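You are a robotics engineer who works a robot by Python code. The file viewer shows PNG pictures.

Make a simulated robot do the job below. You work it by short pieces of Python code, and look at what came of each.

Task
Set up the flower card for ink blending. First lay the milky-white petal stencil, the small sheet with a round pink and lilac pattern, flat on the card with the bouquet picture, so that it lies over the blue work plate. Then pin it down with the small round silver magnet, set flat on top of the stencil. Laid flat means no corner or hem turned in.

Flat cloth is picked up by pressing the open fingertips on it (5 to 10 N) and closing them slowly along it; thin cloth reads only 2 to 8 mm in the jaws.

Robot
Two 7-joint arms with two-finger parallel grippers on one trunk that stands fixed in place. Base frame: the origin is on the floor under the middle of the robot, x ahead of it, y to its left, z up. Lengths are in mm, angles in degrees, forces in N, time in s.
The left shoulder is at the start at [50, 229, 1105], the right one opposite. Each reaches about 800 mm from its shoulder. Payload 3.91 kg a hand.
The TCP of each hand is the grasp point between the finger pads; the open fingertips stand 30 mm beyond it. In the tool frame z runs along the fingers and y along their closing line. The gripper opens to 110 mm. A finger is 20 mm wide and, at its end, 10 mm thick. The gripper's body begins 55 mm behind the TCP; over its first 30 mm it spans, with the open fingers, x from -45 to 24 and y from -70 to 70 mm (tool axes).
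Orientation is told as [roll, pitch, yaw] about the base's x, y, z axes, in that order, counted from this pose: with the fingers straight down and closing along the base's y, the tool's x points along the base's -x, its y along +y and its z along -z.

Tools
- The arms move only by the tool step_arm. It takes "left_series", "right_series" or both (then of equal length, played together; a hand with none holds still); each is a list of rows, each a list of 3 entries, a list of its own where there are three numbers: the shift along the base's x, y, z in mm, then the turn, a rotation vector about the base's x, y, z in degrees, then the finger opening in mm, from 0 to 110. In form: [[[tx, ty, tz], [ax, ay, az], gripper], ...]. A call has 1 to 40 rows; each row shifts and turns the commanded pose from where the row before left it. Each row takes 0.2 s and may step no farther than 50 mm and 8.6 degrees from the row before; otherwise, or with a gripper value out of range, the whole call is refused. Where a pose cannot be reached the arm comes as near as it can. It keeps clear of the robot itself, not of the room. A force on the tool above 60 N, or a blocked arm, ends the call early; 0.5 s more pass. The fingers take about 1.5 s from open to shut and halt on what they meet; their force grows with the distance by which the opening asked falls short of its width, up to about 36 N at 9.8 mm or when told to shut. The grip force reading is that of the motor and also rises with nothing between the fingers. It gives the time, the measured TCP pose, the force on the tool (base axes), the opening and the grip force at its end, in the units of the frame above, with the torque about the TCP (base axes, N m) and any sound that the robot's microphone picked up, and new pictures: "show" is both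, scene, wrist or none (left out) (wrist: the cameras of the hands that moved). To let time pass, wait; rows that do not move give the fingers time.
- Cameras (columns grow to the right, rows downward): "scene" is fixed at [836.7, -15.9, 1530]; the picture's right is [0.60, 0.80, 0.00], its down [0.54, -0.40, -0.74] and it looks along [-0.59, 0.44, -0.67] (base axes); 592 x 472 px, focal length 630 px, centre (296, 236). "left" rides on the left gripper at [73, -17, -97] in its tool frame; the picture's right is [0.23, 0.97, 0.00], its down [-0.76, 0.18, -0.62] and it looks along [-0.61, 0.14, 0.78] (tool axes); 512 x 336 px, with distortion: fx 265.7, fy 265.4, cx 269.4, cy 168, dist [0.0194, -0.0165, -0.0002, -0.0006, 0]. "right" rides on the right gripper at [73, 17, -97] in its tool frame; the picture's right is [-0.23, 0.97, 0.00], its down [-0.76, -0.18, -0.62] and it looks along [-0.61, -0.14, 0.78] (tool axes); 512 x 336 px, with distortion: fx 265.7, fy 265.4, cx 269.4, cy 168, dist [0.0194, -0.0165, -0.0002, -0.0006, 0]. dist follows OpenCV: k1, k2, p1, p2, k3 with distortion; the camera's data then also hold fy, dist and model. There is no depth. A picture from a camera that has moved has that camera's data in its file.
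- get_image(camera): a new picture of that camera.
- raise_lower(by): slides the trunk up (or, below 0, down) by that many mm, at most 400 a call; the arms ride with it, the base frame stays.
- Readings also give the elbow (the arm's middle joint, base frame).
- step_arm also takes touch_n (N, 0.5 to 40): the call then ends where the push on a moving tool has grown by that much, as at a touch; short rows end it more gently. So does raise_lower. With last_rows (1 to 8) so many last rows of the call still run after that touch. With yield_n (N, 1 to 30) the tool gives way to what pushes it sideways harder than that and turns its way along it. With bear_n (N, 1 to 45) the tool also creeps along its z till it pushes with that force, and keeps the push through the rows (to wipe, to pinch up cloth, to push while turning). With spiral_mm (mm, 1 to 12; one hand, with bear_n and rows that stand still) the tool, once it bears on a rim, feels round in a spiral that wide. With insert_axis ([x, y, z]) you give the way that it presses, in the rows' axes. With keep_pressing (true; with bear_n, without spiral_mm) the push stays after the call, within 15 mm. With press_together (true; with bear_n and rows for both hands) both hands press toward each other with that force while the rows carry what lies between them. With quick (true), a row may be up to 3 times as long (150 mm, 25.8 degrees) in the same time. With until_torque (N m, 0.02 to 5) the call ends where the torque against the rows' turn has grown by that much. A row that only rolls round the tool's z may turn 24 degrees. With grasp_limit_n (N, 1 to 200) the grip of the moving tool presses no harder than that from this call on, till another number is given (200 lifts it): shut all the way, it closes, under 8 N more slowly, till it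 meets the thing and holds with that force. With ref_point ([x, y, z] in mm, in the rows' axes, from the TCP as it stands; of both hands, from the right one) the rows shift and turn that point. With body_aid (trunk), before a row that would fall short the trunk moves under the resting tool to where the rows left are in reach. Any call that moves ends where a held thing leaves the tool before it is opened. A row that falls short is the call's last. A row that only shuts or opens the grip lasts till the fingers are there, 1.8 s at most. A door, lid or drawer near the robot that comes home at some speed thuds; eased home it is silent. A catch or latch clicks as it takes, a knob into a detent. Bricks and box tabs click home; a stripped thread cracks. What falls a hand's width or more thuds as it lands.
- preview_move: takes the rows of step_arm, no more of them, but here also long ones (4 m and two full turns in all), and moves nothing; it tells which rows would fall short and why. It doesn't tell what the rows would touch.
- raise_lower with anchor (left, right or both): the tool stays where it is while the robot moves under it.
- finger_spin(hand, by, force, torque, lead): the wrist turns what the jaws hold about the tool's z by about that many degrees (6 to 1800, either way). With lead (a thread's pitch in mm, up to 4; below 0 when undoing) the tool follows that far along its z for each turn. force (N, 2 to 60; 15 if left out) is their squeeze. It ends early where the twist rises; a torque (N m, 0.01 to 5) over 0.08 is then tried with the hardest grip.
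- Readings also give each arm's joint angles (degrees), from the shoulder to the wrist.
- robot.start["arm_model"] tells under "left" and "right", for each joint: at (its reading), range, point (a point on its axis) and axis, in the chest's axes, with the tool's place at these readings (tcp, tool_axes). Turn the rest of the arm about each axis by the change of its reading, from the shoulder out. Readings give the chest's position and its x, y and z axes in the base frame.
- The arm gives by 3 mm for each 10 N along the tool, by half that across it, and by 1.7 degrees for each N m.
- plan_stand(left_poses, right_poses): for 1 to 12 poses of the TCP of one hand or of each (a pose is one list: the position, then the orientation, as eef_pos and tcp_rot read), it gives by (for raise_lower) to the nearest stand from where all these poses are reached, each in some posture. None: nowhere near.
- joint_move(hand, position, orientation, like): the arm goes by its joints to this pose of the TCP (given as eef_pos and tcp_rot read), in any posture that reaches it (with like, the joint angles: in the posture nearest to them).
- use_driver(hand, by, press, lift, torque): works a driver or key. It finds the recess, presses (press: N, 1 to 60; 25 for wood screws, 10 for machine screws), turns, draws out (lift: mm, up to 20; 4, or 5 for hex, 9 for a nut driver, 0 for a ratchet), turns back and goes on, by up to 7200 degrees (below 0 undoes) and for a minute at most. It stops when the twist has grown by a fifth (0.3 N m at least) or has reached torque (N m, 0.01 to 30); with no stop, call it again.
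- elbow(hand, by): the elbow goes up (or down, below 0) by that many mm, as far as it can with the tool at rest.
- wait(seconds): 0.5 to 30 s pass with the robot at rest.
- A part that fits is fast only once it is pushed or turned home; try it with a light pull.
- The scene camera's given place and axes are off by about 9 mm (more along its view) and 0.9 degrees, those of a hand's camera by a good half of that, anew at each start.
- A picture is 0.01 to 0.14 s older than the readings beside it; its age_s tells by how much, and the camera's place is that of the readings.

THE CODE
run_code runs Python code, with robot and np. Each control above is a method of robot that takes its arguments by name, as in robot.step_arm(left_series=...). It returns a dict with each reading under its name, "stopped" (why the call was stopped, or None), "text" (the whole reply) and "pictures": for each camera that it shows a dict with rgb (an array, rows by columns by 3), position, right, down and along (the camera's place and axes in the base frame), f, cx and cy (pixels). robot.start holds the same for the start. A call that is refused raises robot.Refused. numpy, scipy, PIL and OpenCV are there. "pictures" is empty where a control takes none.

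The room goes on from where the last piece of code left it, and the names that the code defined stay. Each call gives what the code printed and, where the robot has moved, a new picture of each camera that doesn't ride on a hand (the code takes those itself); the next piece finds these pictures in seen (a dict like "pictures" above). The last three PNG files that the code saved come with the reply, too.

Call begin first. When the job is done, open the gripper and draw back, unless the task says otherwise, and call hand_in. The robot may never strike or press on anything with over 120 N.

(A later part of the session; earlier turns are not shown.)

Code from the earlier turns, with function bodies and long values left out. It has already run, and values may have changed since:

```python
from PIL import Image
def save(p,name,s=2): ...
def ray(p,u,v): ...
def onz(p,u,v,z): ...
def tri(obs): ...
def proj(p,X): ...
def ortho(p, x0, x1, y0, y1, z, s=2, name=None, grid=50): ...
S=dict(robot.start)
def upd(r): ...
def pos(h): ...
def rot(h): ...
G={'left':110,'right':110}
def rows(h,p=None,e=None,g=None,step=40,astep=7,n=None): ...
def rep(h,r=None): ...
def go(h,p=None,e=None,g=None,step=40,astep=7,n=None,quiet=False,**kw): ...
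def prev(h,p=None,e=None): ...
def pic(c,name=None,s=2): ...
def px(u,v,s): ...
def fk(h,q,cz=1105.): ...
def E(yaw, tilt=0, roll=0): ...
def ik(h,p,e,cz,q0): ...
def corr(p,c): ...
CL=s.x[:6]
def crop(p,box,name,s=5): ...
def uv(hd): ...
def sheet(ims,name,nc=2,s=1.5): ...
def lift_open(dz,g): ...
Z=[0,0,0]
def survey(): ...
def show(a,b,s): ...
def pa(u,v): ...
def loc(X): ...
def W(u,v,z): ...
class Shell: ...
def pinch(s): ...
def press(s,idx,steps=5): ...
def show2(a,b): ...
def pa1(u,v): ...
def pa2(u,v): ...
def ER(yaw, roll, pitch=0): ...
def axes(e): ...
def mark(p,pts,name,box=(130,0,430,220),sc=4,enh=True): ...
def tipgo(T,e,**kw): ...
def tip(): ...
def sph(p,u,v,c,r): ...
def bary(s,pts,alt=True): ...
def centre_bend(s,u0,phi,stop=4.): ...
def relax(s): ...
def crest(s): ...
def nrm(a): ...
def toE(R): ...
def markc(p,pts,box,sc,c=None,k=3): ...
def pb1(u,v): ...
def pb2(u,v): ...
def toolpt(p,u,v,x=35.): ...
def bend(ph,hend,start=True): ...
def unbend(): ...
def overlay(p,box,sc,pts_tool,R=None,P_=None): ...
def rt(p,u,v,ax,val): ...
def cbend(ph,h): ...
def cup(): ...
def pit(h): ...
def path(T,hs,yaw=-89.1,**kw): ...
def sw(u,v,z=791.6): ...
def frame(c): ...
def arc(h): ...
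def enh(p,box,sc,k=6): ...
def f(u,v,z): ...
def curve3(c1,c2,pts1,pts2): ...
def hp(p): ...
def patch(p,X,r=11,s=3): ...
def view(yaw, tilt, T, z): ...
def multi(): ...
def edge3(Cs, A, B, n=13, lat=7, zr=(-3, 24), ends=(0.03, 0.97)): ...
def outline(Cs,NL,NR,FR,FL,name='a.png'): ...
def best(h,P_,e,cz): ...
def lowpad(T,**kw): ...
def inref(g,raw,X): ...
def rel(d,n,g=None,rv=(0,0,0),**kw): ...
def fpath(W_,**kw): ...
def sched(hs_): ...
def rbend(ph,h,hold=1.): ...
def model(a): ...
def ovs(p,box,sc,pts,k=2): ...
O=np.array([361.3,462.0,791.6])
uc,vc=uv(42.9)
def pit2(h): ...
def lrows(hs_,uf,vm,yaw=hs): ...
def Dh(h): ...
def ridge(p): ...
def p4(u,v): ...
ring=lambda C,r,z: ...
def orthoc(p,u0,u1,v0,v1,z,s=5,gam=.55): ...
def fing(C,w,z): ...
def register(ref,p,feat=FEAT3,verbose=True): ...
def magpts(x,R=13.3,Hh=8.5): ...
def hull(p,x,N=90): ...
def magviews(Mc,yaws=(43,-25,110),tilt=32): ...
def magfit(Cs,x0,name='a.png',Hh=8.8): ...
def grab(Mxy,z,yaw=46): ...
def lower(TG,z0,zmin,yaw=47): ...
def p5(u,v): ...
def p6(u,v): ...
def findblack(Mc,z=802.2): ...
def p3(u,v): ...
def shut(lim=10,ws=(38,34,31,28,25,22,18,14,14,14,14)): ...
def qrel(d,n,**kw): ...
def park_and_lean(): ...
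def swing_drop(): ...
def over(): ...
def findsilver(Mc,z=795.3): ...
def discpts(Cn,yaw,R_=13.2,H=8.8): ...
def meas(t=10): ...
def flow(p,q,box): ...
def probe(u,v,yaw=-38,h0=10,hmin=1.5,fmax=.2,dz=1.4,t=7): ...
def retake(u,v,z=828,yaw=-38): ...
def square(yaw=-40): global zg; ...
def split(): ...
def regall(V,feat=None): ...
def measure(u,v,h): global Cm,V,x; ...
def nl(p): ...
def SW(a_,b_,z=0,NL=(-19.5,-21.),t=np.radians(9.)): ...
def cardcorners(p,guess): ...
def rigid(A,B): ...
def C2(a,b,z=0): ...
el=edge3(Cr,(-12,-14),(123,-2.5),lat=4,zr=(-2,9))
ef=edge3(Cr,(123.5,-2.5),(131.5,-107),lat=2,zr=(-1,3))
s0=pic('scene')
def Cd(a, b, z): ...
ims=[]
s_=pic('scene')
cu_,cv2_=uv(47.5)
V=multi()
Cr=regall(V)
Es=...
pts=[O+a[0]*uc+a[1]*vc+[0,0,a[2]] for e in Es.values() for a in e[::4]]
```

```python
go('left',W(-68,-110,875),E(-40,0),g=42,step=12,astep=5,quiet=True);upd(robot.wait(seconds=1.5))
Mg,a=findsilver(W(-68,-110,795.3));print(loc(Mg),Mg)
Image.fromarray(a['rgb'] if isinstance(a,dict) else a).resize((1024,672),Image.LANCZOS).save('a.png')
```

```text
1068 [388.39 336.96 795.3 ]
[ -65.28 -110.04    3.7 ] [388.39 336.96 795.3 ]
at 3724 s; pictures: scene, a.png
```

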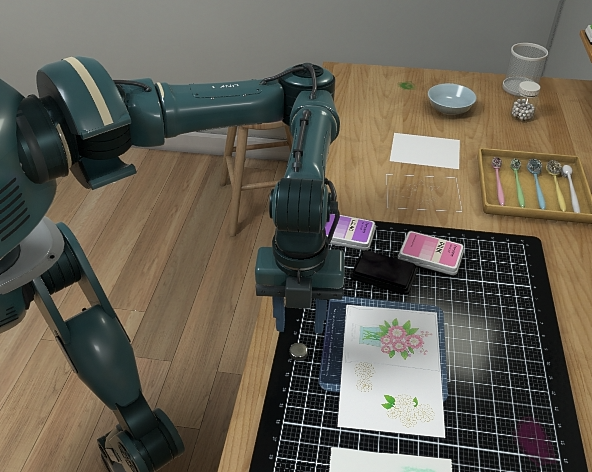

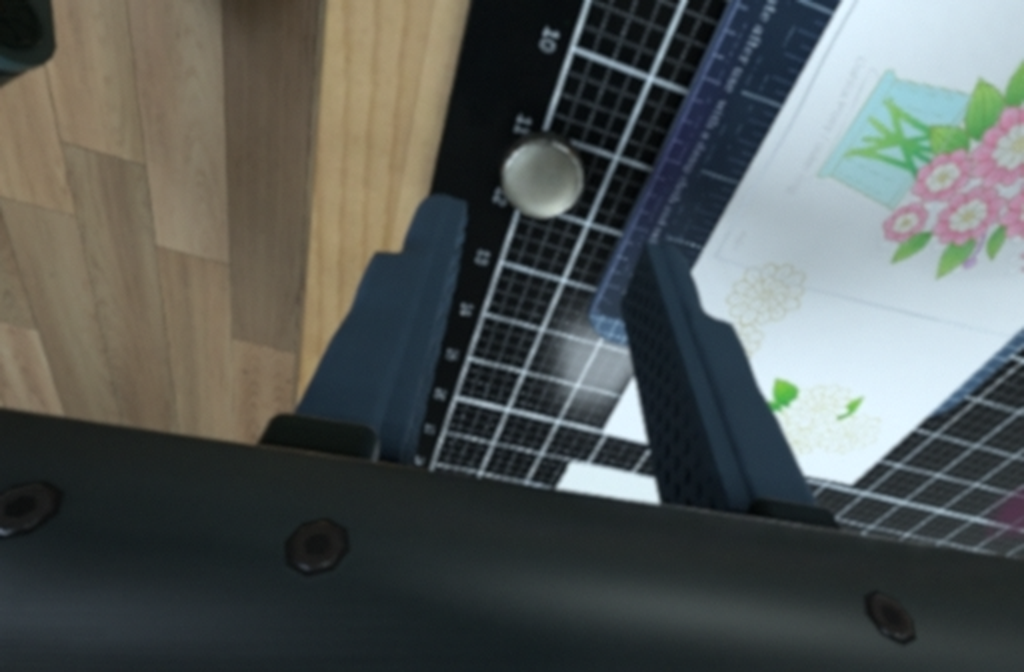

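```python
go('left',Mg*[1,1,0]+[0,0,836],E(-40,0),g=36,step=4,quiet=True);upd(robot.wait(seconds=1.2))
Mg,a=findsilver(Mg);print(loc(Mg),loc(pos('left')))
go('left',Mg*[1,1,0]+[0,0,830],step=1,quiet=True)
go('left',Mg*[1,1,0]+[0,0,820.5],step=.6,touch_n=1.6,quiet=True);print(S['stopped']);upd(robot.wait(seconds=1))
Mg2,a=findsilver(Mg);print(loc(Mg2),loc(pos('left')),pos('left'))
Image.fromarray(a['rgb']).resize((1024,672),Image.LANCZOS).save('a.png')
```

```text
1140 [390.83 336.25 795.3 ]
[ -63.97 -112.22    3.7 ] [ -64.81 -110.     45.7 ]
None
1412 [390.48 337.36 795.3 ]
[ -63.48 -111.17    3.7 ] [ -63.53 -110.24   27.8 ] [389.8 338.  819.4]
at 3734 s; pictures: scene, a.png
```

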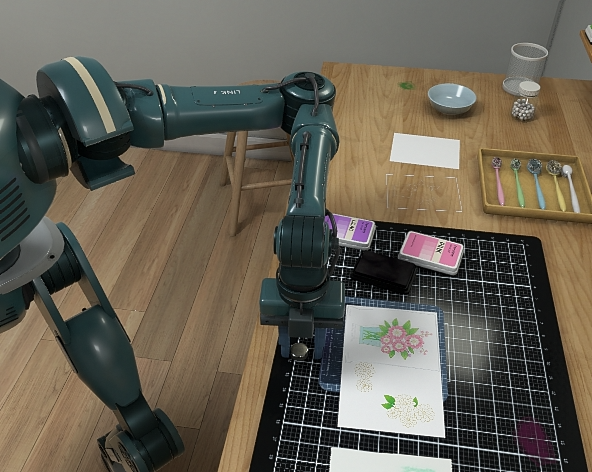

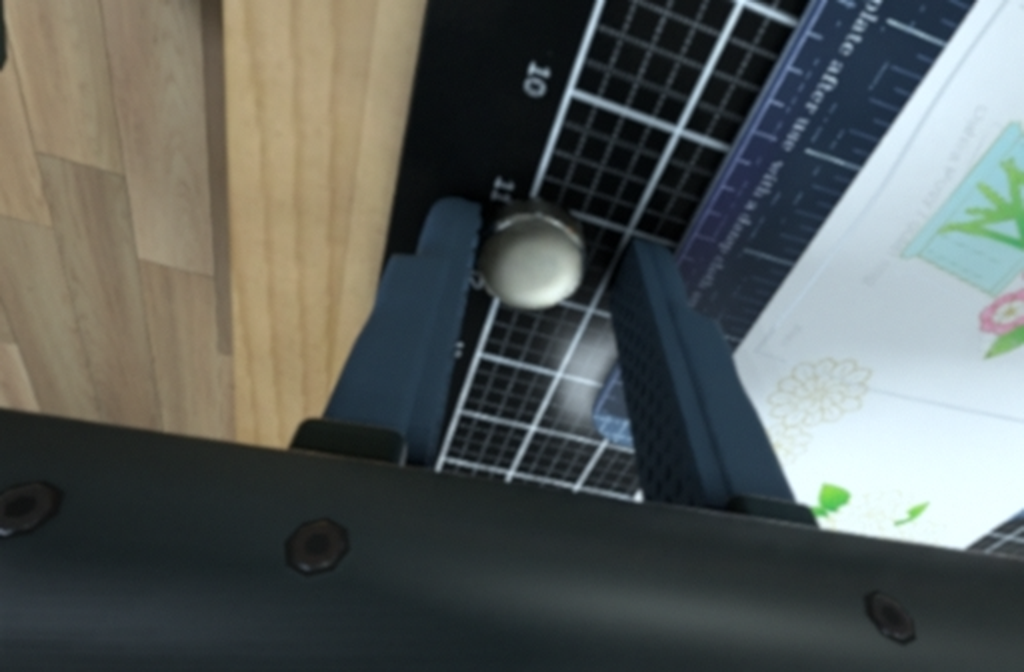

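```python
qrel([0,0,.8],3);upd(robot.wait(seconds=1));zg=pos('left')[2];print(zg)
shut(10,(34,31,28,25,22,18,14,14,14,14));rep('left');a1=pic('left');zg2=pos('left')[2]
qrel([0,0,10.],8);qrel([0,0,35.],7);rep('left');a2=pic('left')
sheet([a1['rgb'],a2['rgb']],'a.png',2,1.5)
NLs=(-10.5,-12.3);ts=np.radians(4.7)
print(loc(SW(33,74.5,0,NLs,ts)))
```

```text
819.8
left t 3738.4 pos [390.7, 337.7, 819.8] rot [-0.4, 0.0, -40.2] F [0.1, 0.5, -0.4] T [0.01, -0.03, -0.01] w 25.9 ff 9.0 stop None
left t 3742.0 pos [393.5, 338.2, 864.9] rot [-0.4, 0.0, -40.2] F [-0.6, 0.2, -0.9] T [0.04, -0.02, 0.02] w 25.9 ff 9.2 stop None
[  28.49  -83.85 -791.6 ]
at 3742 s; pictures: scene, a.png
```

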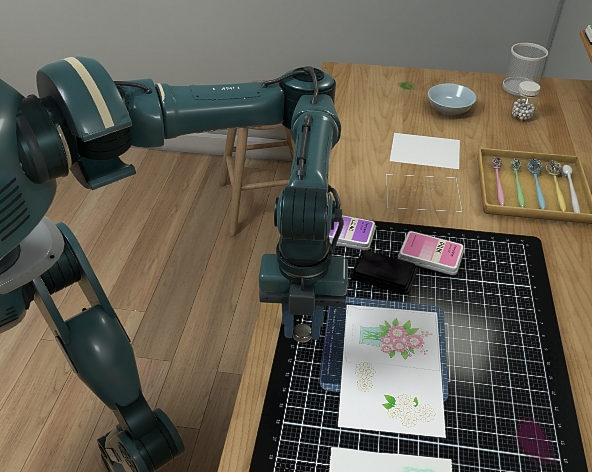

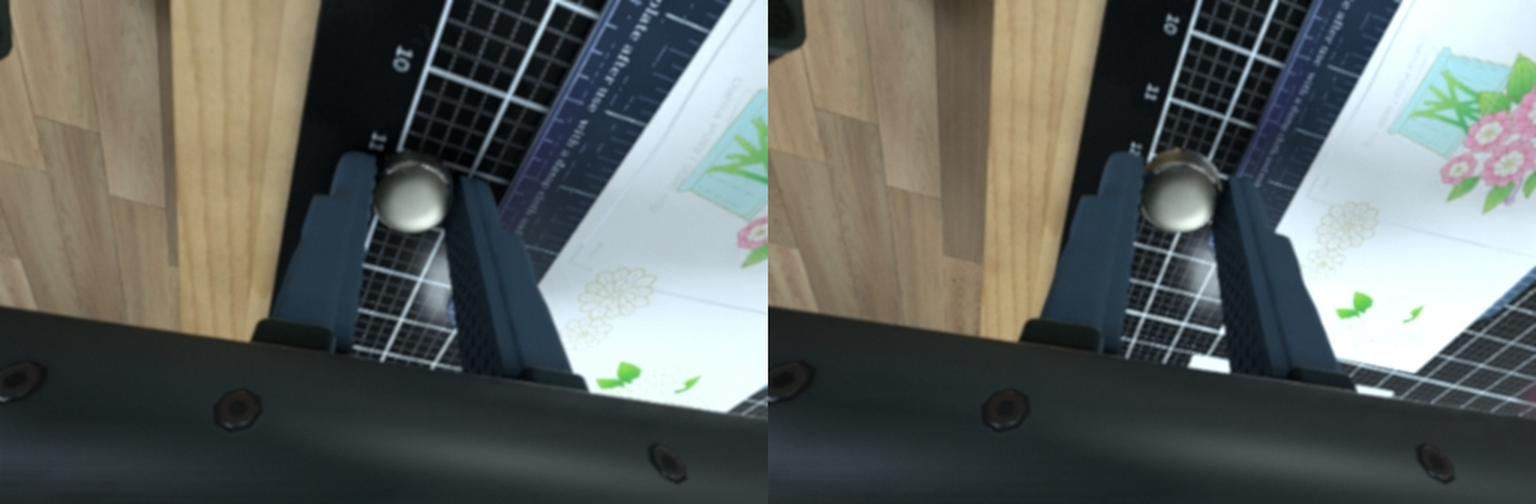

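```python
s0=pic('scene');log=[]
ims=probe(28.5,-84,h0=12.5,hmin=8.3,fmax=.2,dz=1.1,t=8)
sheet([markc(p,[],(150,20,400,220),3,None,2) for p in ims[-4:]],'a.png',2,1)
print(flow(s0,pic('scene'),(375,384,447,428)))
```

```text
[ 25.6 -84.1  56.3] h 23.0 [ 0.05  0.01 -0.25]
[ 28.4 -83.4  44.3] h 11.0 [ 0.03  0.   -0.14]
[ 28.8 -84.1  42.8] h 9.5 [-0.03 -0.08 -0.15]
[ 30.2 -83.5  42.9] h 9.6 [ 0.   -0.07 -0.04]
[0.04 0.51]
at 3786 s; pictures: scene, a.png
```

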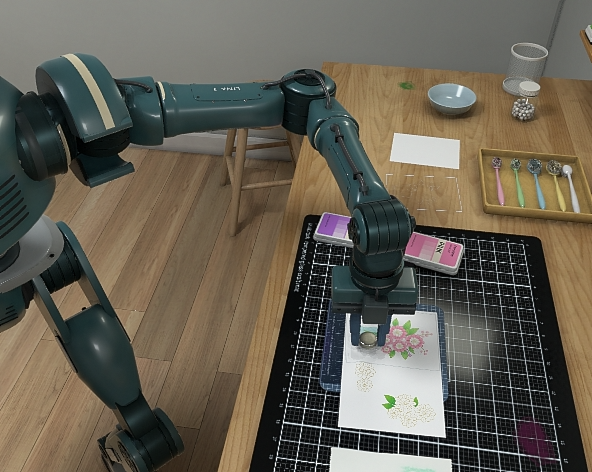

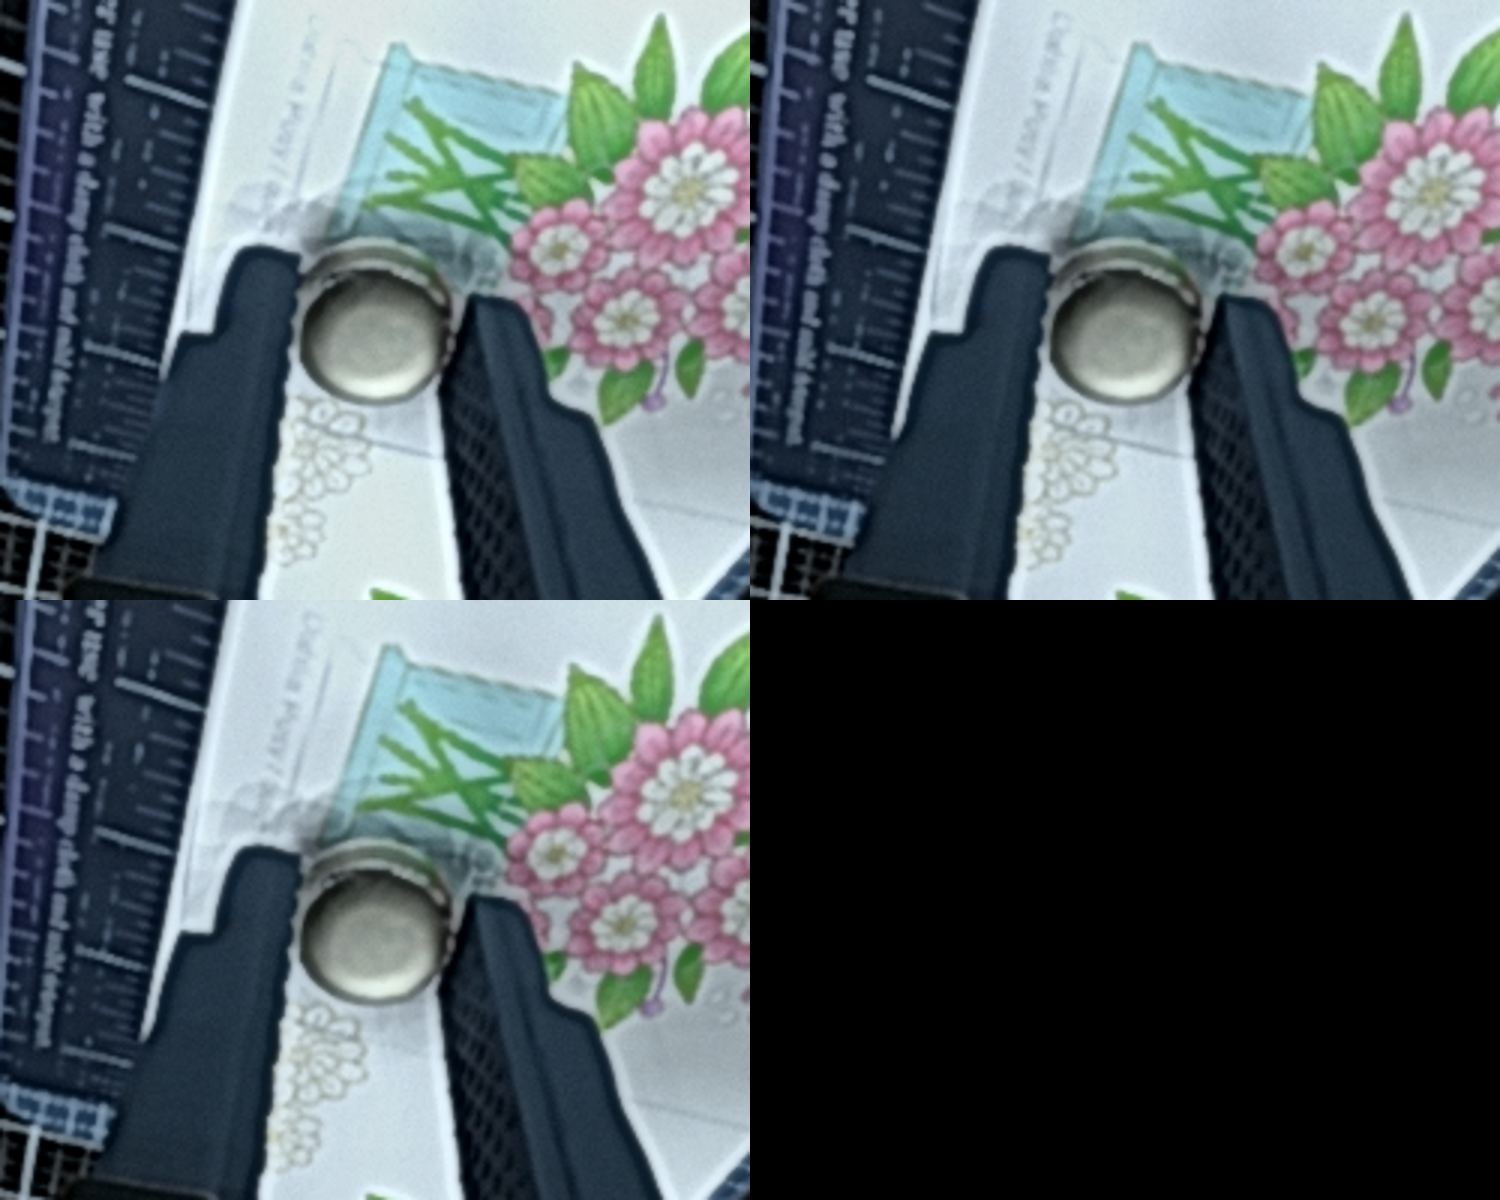

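```python
ims=[pic('left')]
upd(robot.step_arm(left_series=[[Z,Z,w] for w in (18,22,26,30,30)]));G['left']=30;print(S['stopped'],S['left_width'])
ims.append(pic('left'));upd(robot.wait(seconds=3));ims.append(pic('left'));upd(robot.wait(seconds=5));ims.append(pic('left'));print(S['left_mean force'],S.get('sound'))
sheet([markc(p,[],(150,20,400,220),3,None,2) for p in ims],'a.png',2,1)
print(flow(s0,pic('scene'),(375,384,447,428)))
```

```text
None 29.6
[0.0, -0.04, 0.01] None
[0.01 0.52]
at 3796 s; pictures: scene, a.png
```

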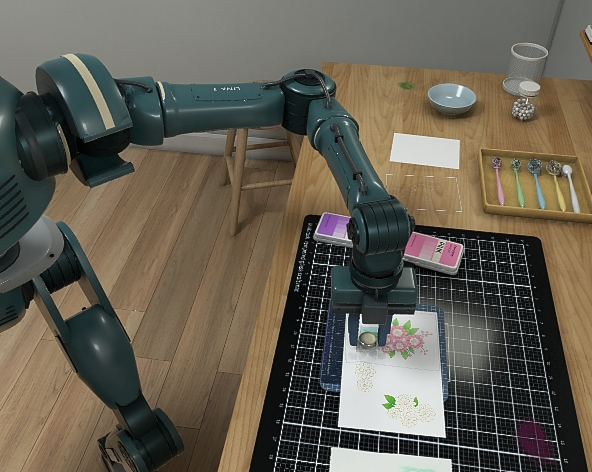

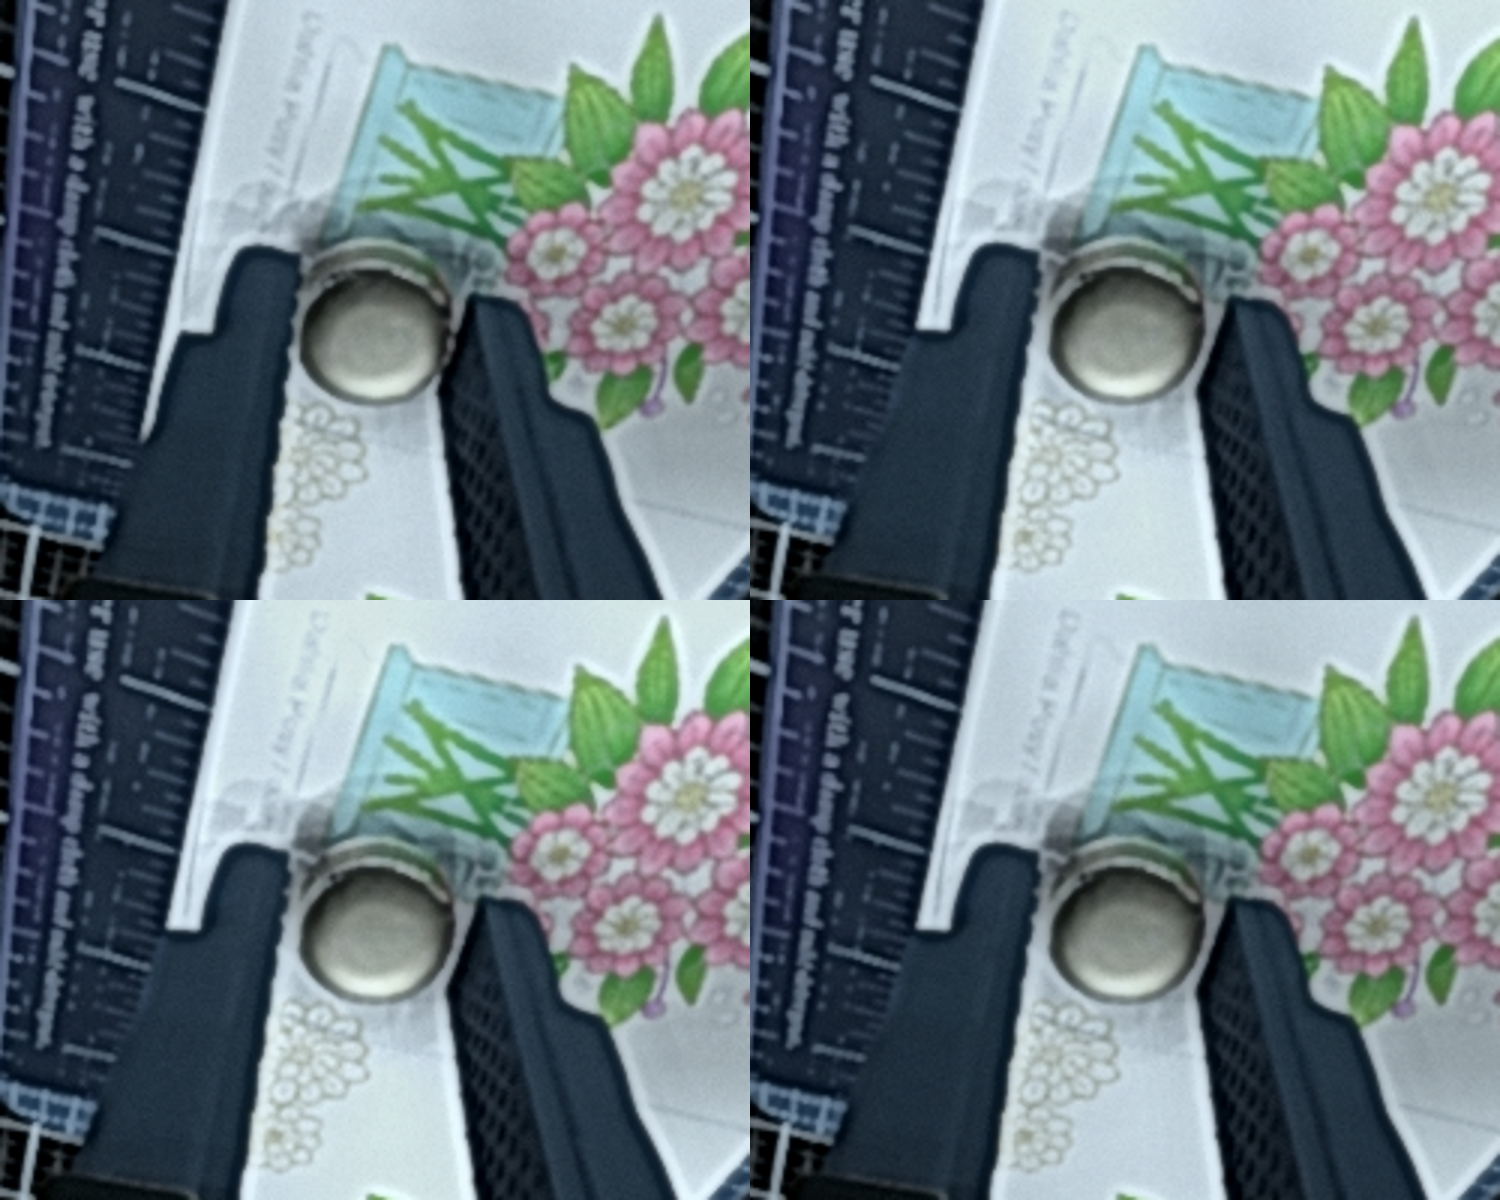

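```python
measure(29.5,-84,9.3)
```

```text
-32.84 [ 28.3 -80.6  14.4  -0.6   4.   13.2]
-32.83 [ 28.1 -80.7  14.2  -0.5   4.1  13.2]
-19.55 [ 29.7 -85.5  10.6   1.9  11.1  13.7]
-19.4 [ 29.3 -85.3  10.2   0.3   6.6  13.7]
-32.84 [ 28.2 -80.7  14.3  -0.5   4.3  13.2]
[ 28.3 -80.6  14.4  -0.6   4.   13.2   1.5   0.    0.5   0.7   0.6  -0.2]
[0.02 0.5 ]
at 3823 s; pictures: scene, a.png, b.png
```

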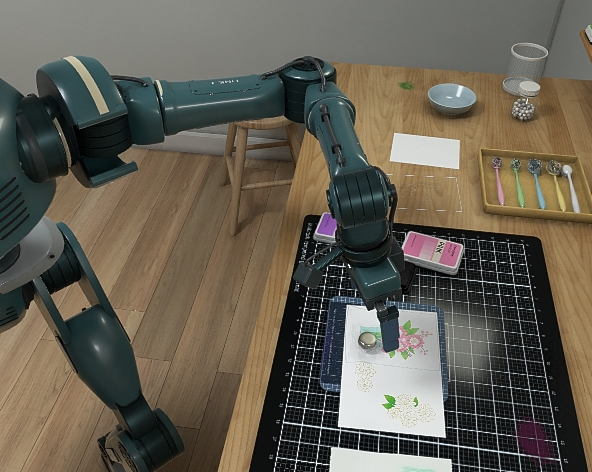

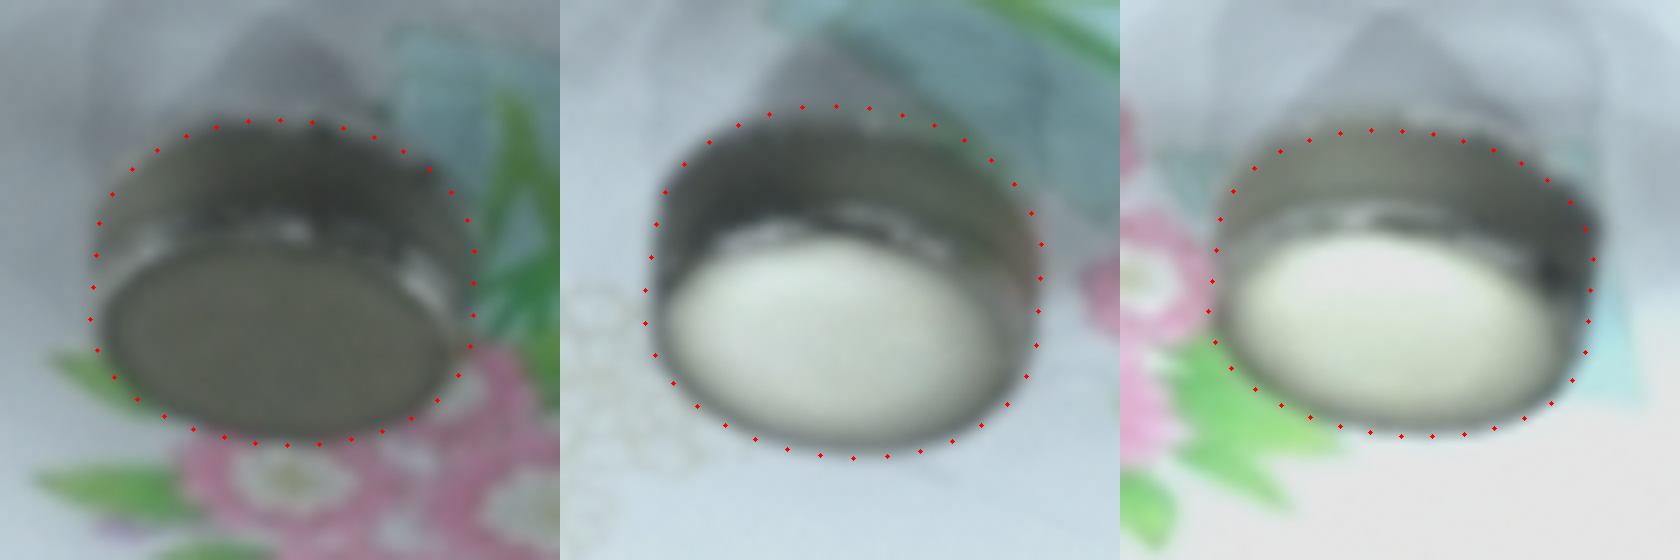

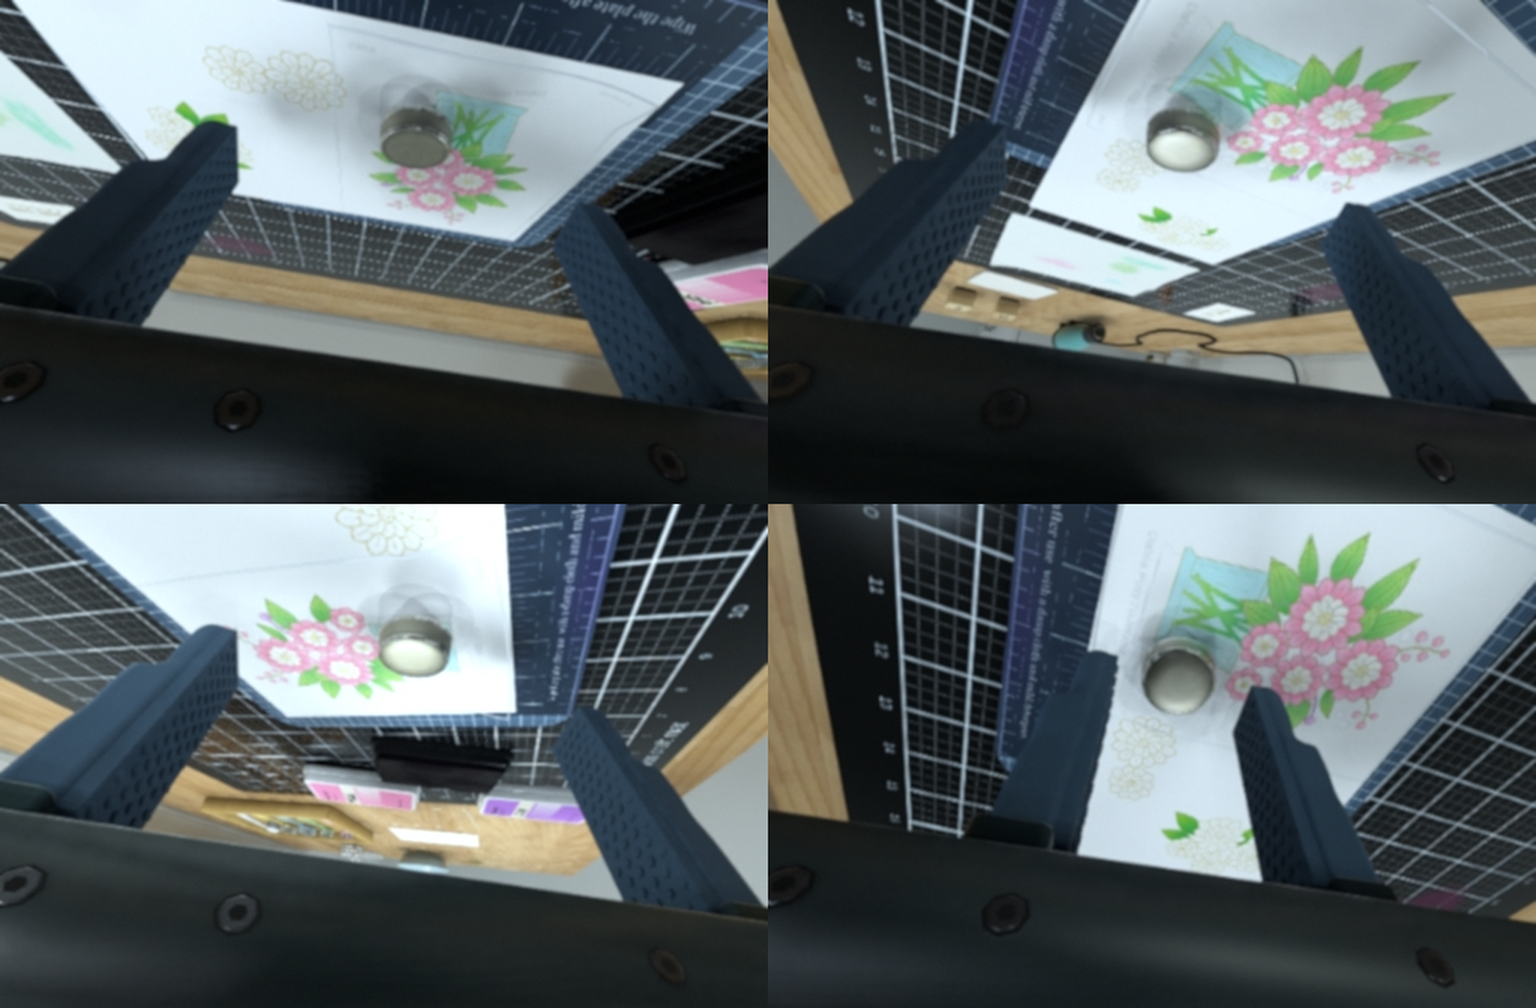

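```python
sA=pic('scene')
go('left',W(-10,-64,885),E(43,10),g=110,step=12,astep=5,quiet=True)
V=multi()
try:
    Cr=regall(V)
except Exception as ex:
    print(ex);Cr=[corr(p,CL) for p in V if p is not None]
Image.fromarray(orthoc(Cr[0],-40,150,-140,20,791.6,5,1.6)).save('b.png')
Es=dict(front=edge3(Cr,(-10,-12),(-1,-117.5),lat=4,zr=(-1,16)),right=edge3(Cr,(-2,-117.5),(133,-107),lat=4,zr=(-1,12)),left=edge3(Cr,(-11,-14),(125,-2.5),lat=4,zr=(-2,9)))
for k,e in Es.items(): print(k,e[::4].round(1).tolist())
pts=[O+a[0]*uc+a[1]*vc+[0,0,a[2]] for e in Es.values() for a in e[::4]]
sheet([markc(p,pts,(130,0,430,230),3,None,3) for p in Cr],'a.png',2,.85)
```

```text
reg 13 [-1.04  0.03 -0.77 -0.08 -0.05 -0.01] 0.11 0.78
reg 13 [-1.98 -2.47 -0.52 -0.46  0.15  0.14] 0.15 0.7
reg 14 [-0.91 -0.05  0.32 -0.16  0.25  0.15] 0.15 0.74
front [[-7.2, -15.0, 6.0], [-7.5, -23.3, 5.0], [-7.8, -31.7, 4.5], [-7.6, -40.0, 4.5], [-6.9, -48.2, 4.0], [-6.2, -56.5, 4.0], [-5.5, -64.8, 5.0], [-4.8, -73.0, 4.5], [-4.1, -81.3, 4.5], [-2.9, -89.5, 3.5], [-1.7, -97.7, 3.0], [-0.5, -105.9, 2.0], [0.7, -114.2, 1.5]]
right [[2.0, -116.7, 0.5], [12.5, -115.4, 2.0], [23.0, -113.5, 3.5], [33.6, -112.7, 2.0], [44.3, -112.9, 3.0], [54.9, -112.6, 2.5], [65.5, -111.8, 2.0], [76.0, -110.9, 1.5], [86.6, -110.1, 1.0], [97.2, -109.3, 1.0], [107.8, -108.5, 0.5], [118.3, -107.6, 0.5], [128.9, -106.8, 0.0]]
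left [[-7.0, -13.2, 7.0], [3.7, -12.8, 5.5], [14.4, -12.4, 2.5], [25.0, -11.0, 2.5], [35.6, -8.6, 4.5], [46.2, -7.7, 4.5], [56.9, -6.8, 4.5], [67.5, -5.9, 3.5], [78.2, -5.0, 2.5], [88.8, -4.1, 1.0], [99.5, -3.2, 0.5], [110.1, -2.3, 0.0], [120.8, -1.4, -1.0]]
at 3840 s; pictures: scene, b.png, a.png
```

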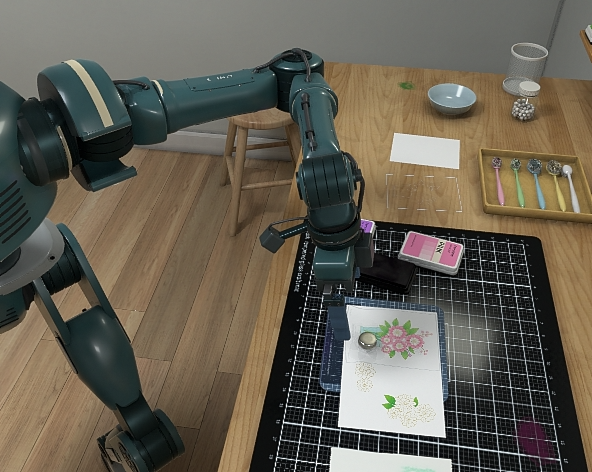

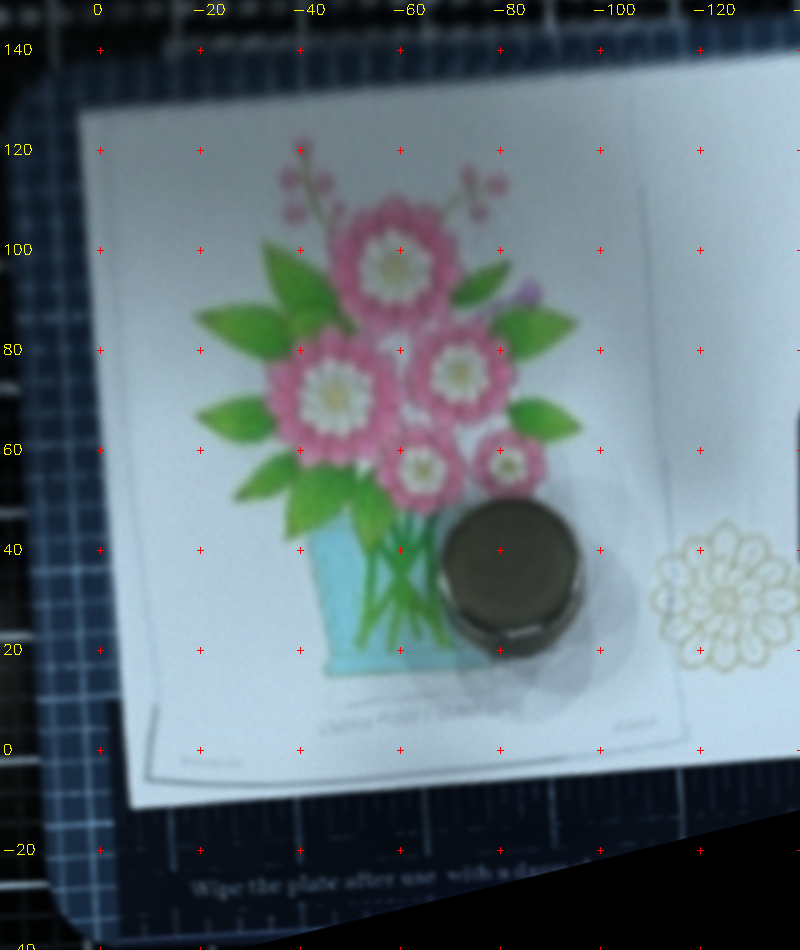

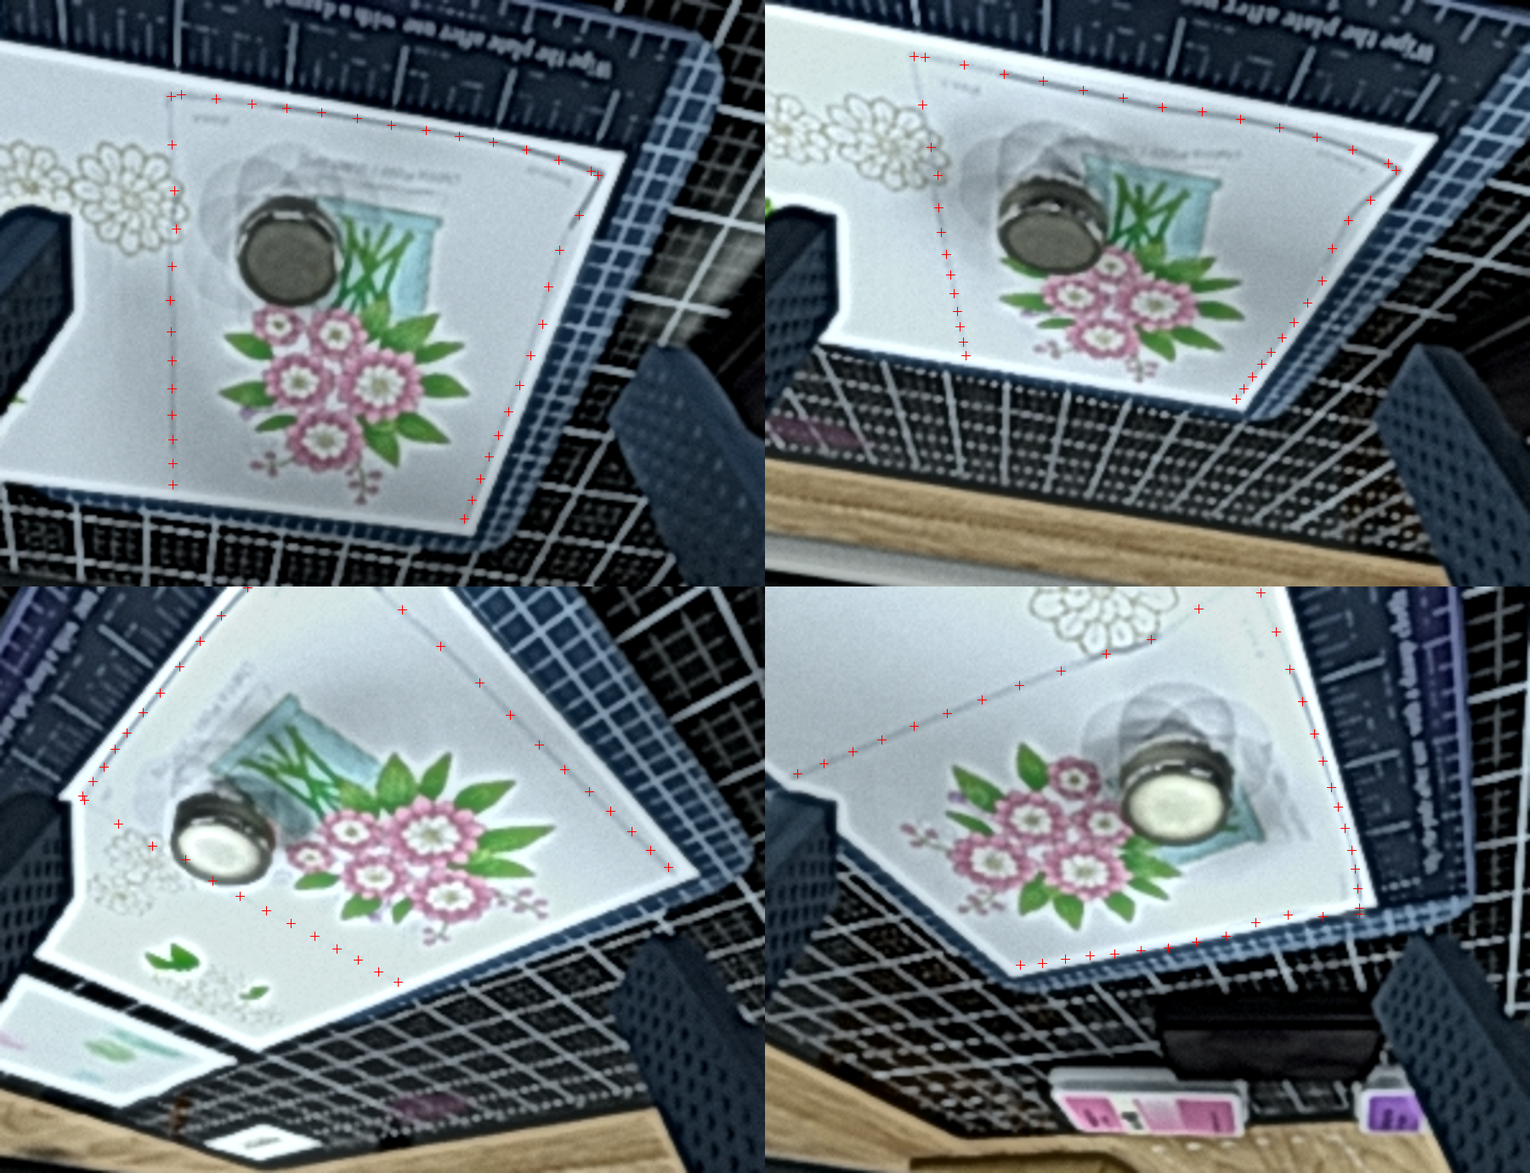

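```python
go('left',W(-10,-64,960),E(43,0),g=110,step=15,astep=5,quiet=True)
print(robot.start['left_eef_pos'],robot.start['left_tcp_rot'],robot.start['right_eef_pos'])
tgt=np.array([330.,250,1000]);print(robot.preview_move(left_series=rows('left',tgt,E(20,0)))['text'][:200])
go('left',tgt,E(20,0),step=20,astep=5)
upd(robot.step_arm(right_series=[[Z,Z,110]]*3));G['right']=110
s1=pic('scene');upd(robot.wait(seconds=30));t1=S['text'];upd(robot.wait(seconds=30));s2=pic('scene');print(S['text'][:900])
print('magnet',flow(sA,s2,(352,326,384,356)),flow(s1,s2,(352,326,384,356)),'card',flow(s1,s2,(375,384,447,428)))
st=robot.start['pictures']['scene']
sheet([st['rgb'],s2['rgb']],'a.png',2,1.5)
sheet([markc(p,[],(310,280,470,440),5,None,1) for p in (s1,s2)],'b.png',2,1)
```

```text
[260.8, 394.2, 1034.7] [0.0, 0.0, 0.0] [415.1, 11.1, 1024.9]
every row is in reach
left t 3844.3 pos [330.8, 249.2, 999.7] rot [0.0, -0.2, 20.3] F [-0.5, 0.0, -0.3] T [0.02, 0.01, 0.02] w 109.9 ff 0.0 stop None
t: 3905.6
left_eef_pos: [331.0, 249.3, 999.6]
left_tcp_rot: [-0.1, -0.1, 20.3]
left_force: [-0.2, 0.3, 0.7]
left_mean force: [0.02, -0.04, -0.03]
left_ft_torque: [-0.01, 0.01, -0.01]
left_width: 109.9
left_finger_force: 0.1
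left_joint angles: [99.0, 63.6, -70.3, 125.9, 110.3, -109.5, 87.0]
left_elbow: [201.6, 499.4, 1082.1]
right_eef_pos: [420.3, -170.7, 990.9]
right_tcp_rot: [155.3, 73.6, 81.1]
right_force: [0.0, -0.7, -0.5]
right_mean force: [0.02, -0.02, 0.02]
right_ft_torque: [-0.02, 0.03, -0.01]
right_width: 109.4
right_finger_force: 0.1
right_joint angles: [30.9, 37.5, -17.8, 92.1, 148.4, -85.0, 103.2]
right_elbow: [193.1, -414.7, 847.5]
trunk travel left (down, up): [-271.0, 232.0]
chest position: [0.7, -0.7, 1052.5]
chest axes: [[1.0, 0.0, 0.0], [0.0, 1.0, 0.0], [0.0, 0.0, 1.0]]
stops so far: 1, the hardest at 80 N
magnet [ 0.31 -0.11] [0.01 0.01] card [-0.01  0.49]
at 3906 s; pictures: scene, a.png, b.png
```

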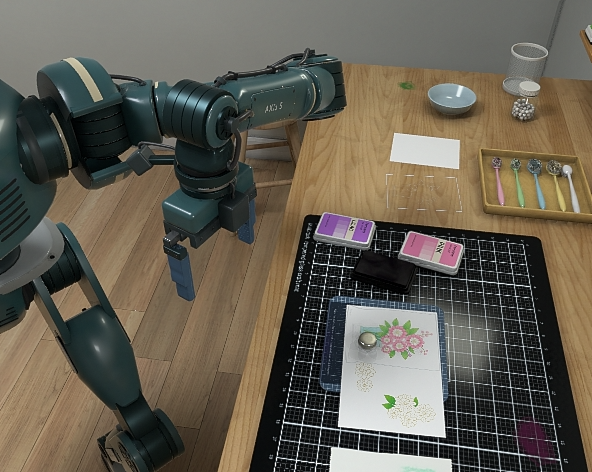

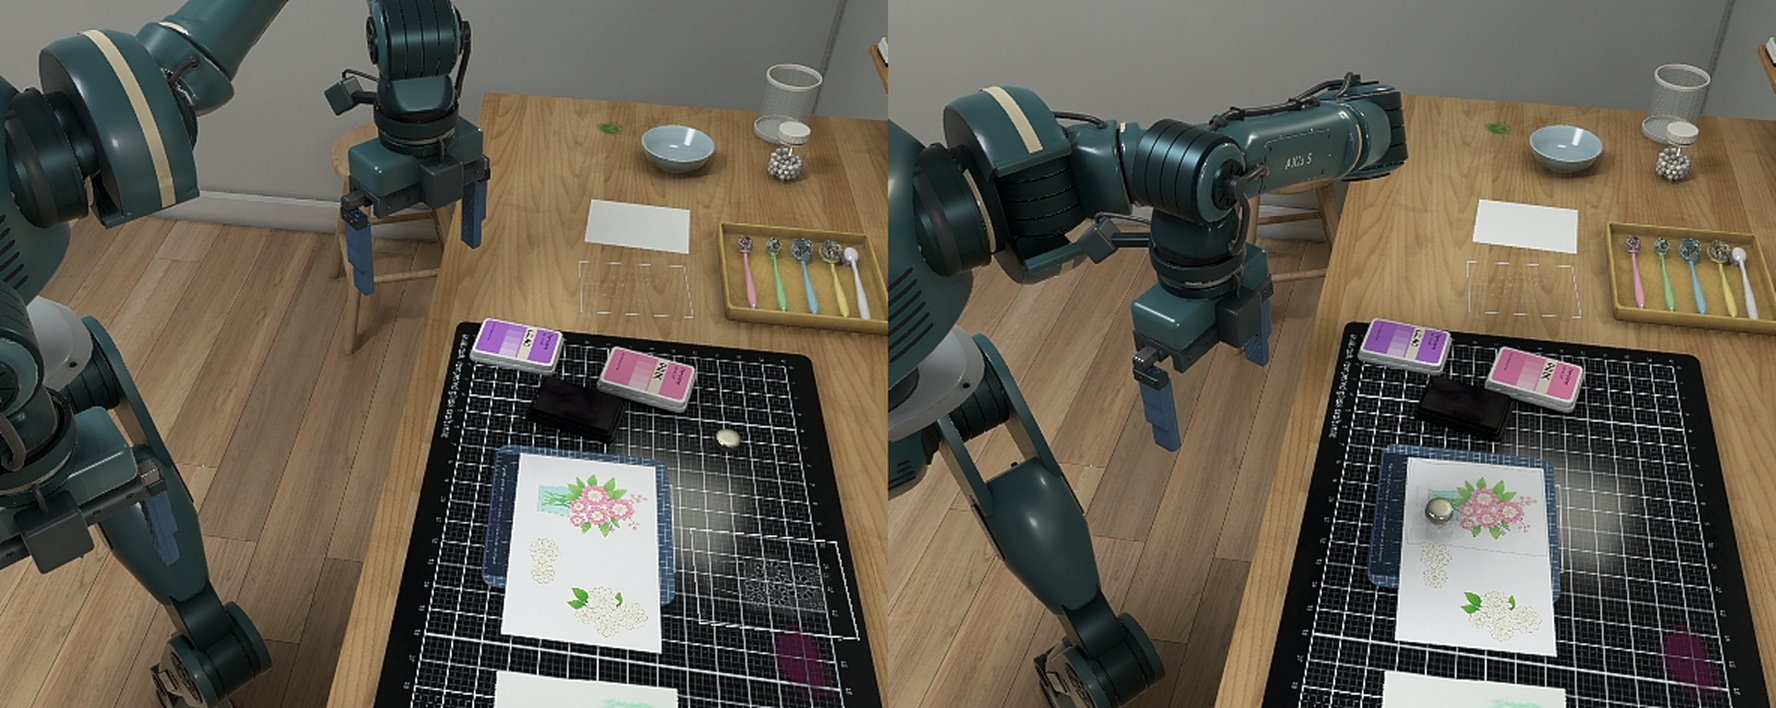

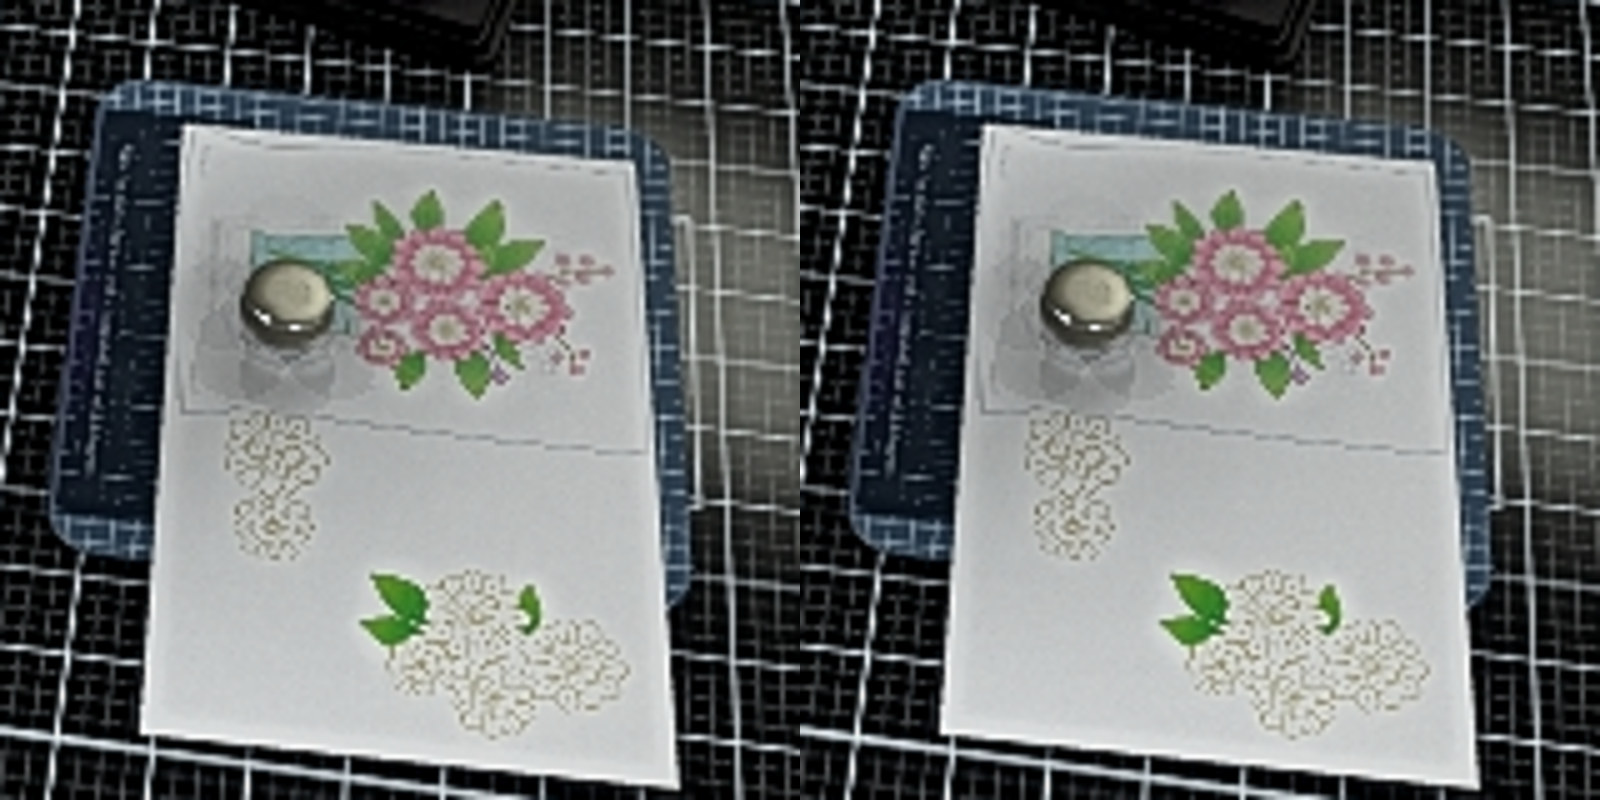

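Request:
hand_in()

```text
Handed in.
```

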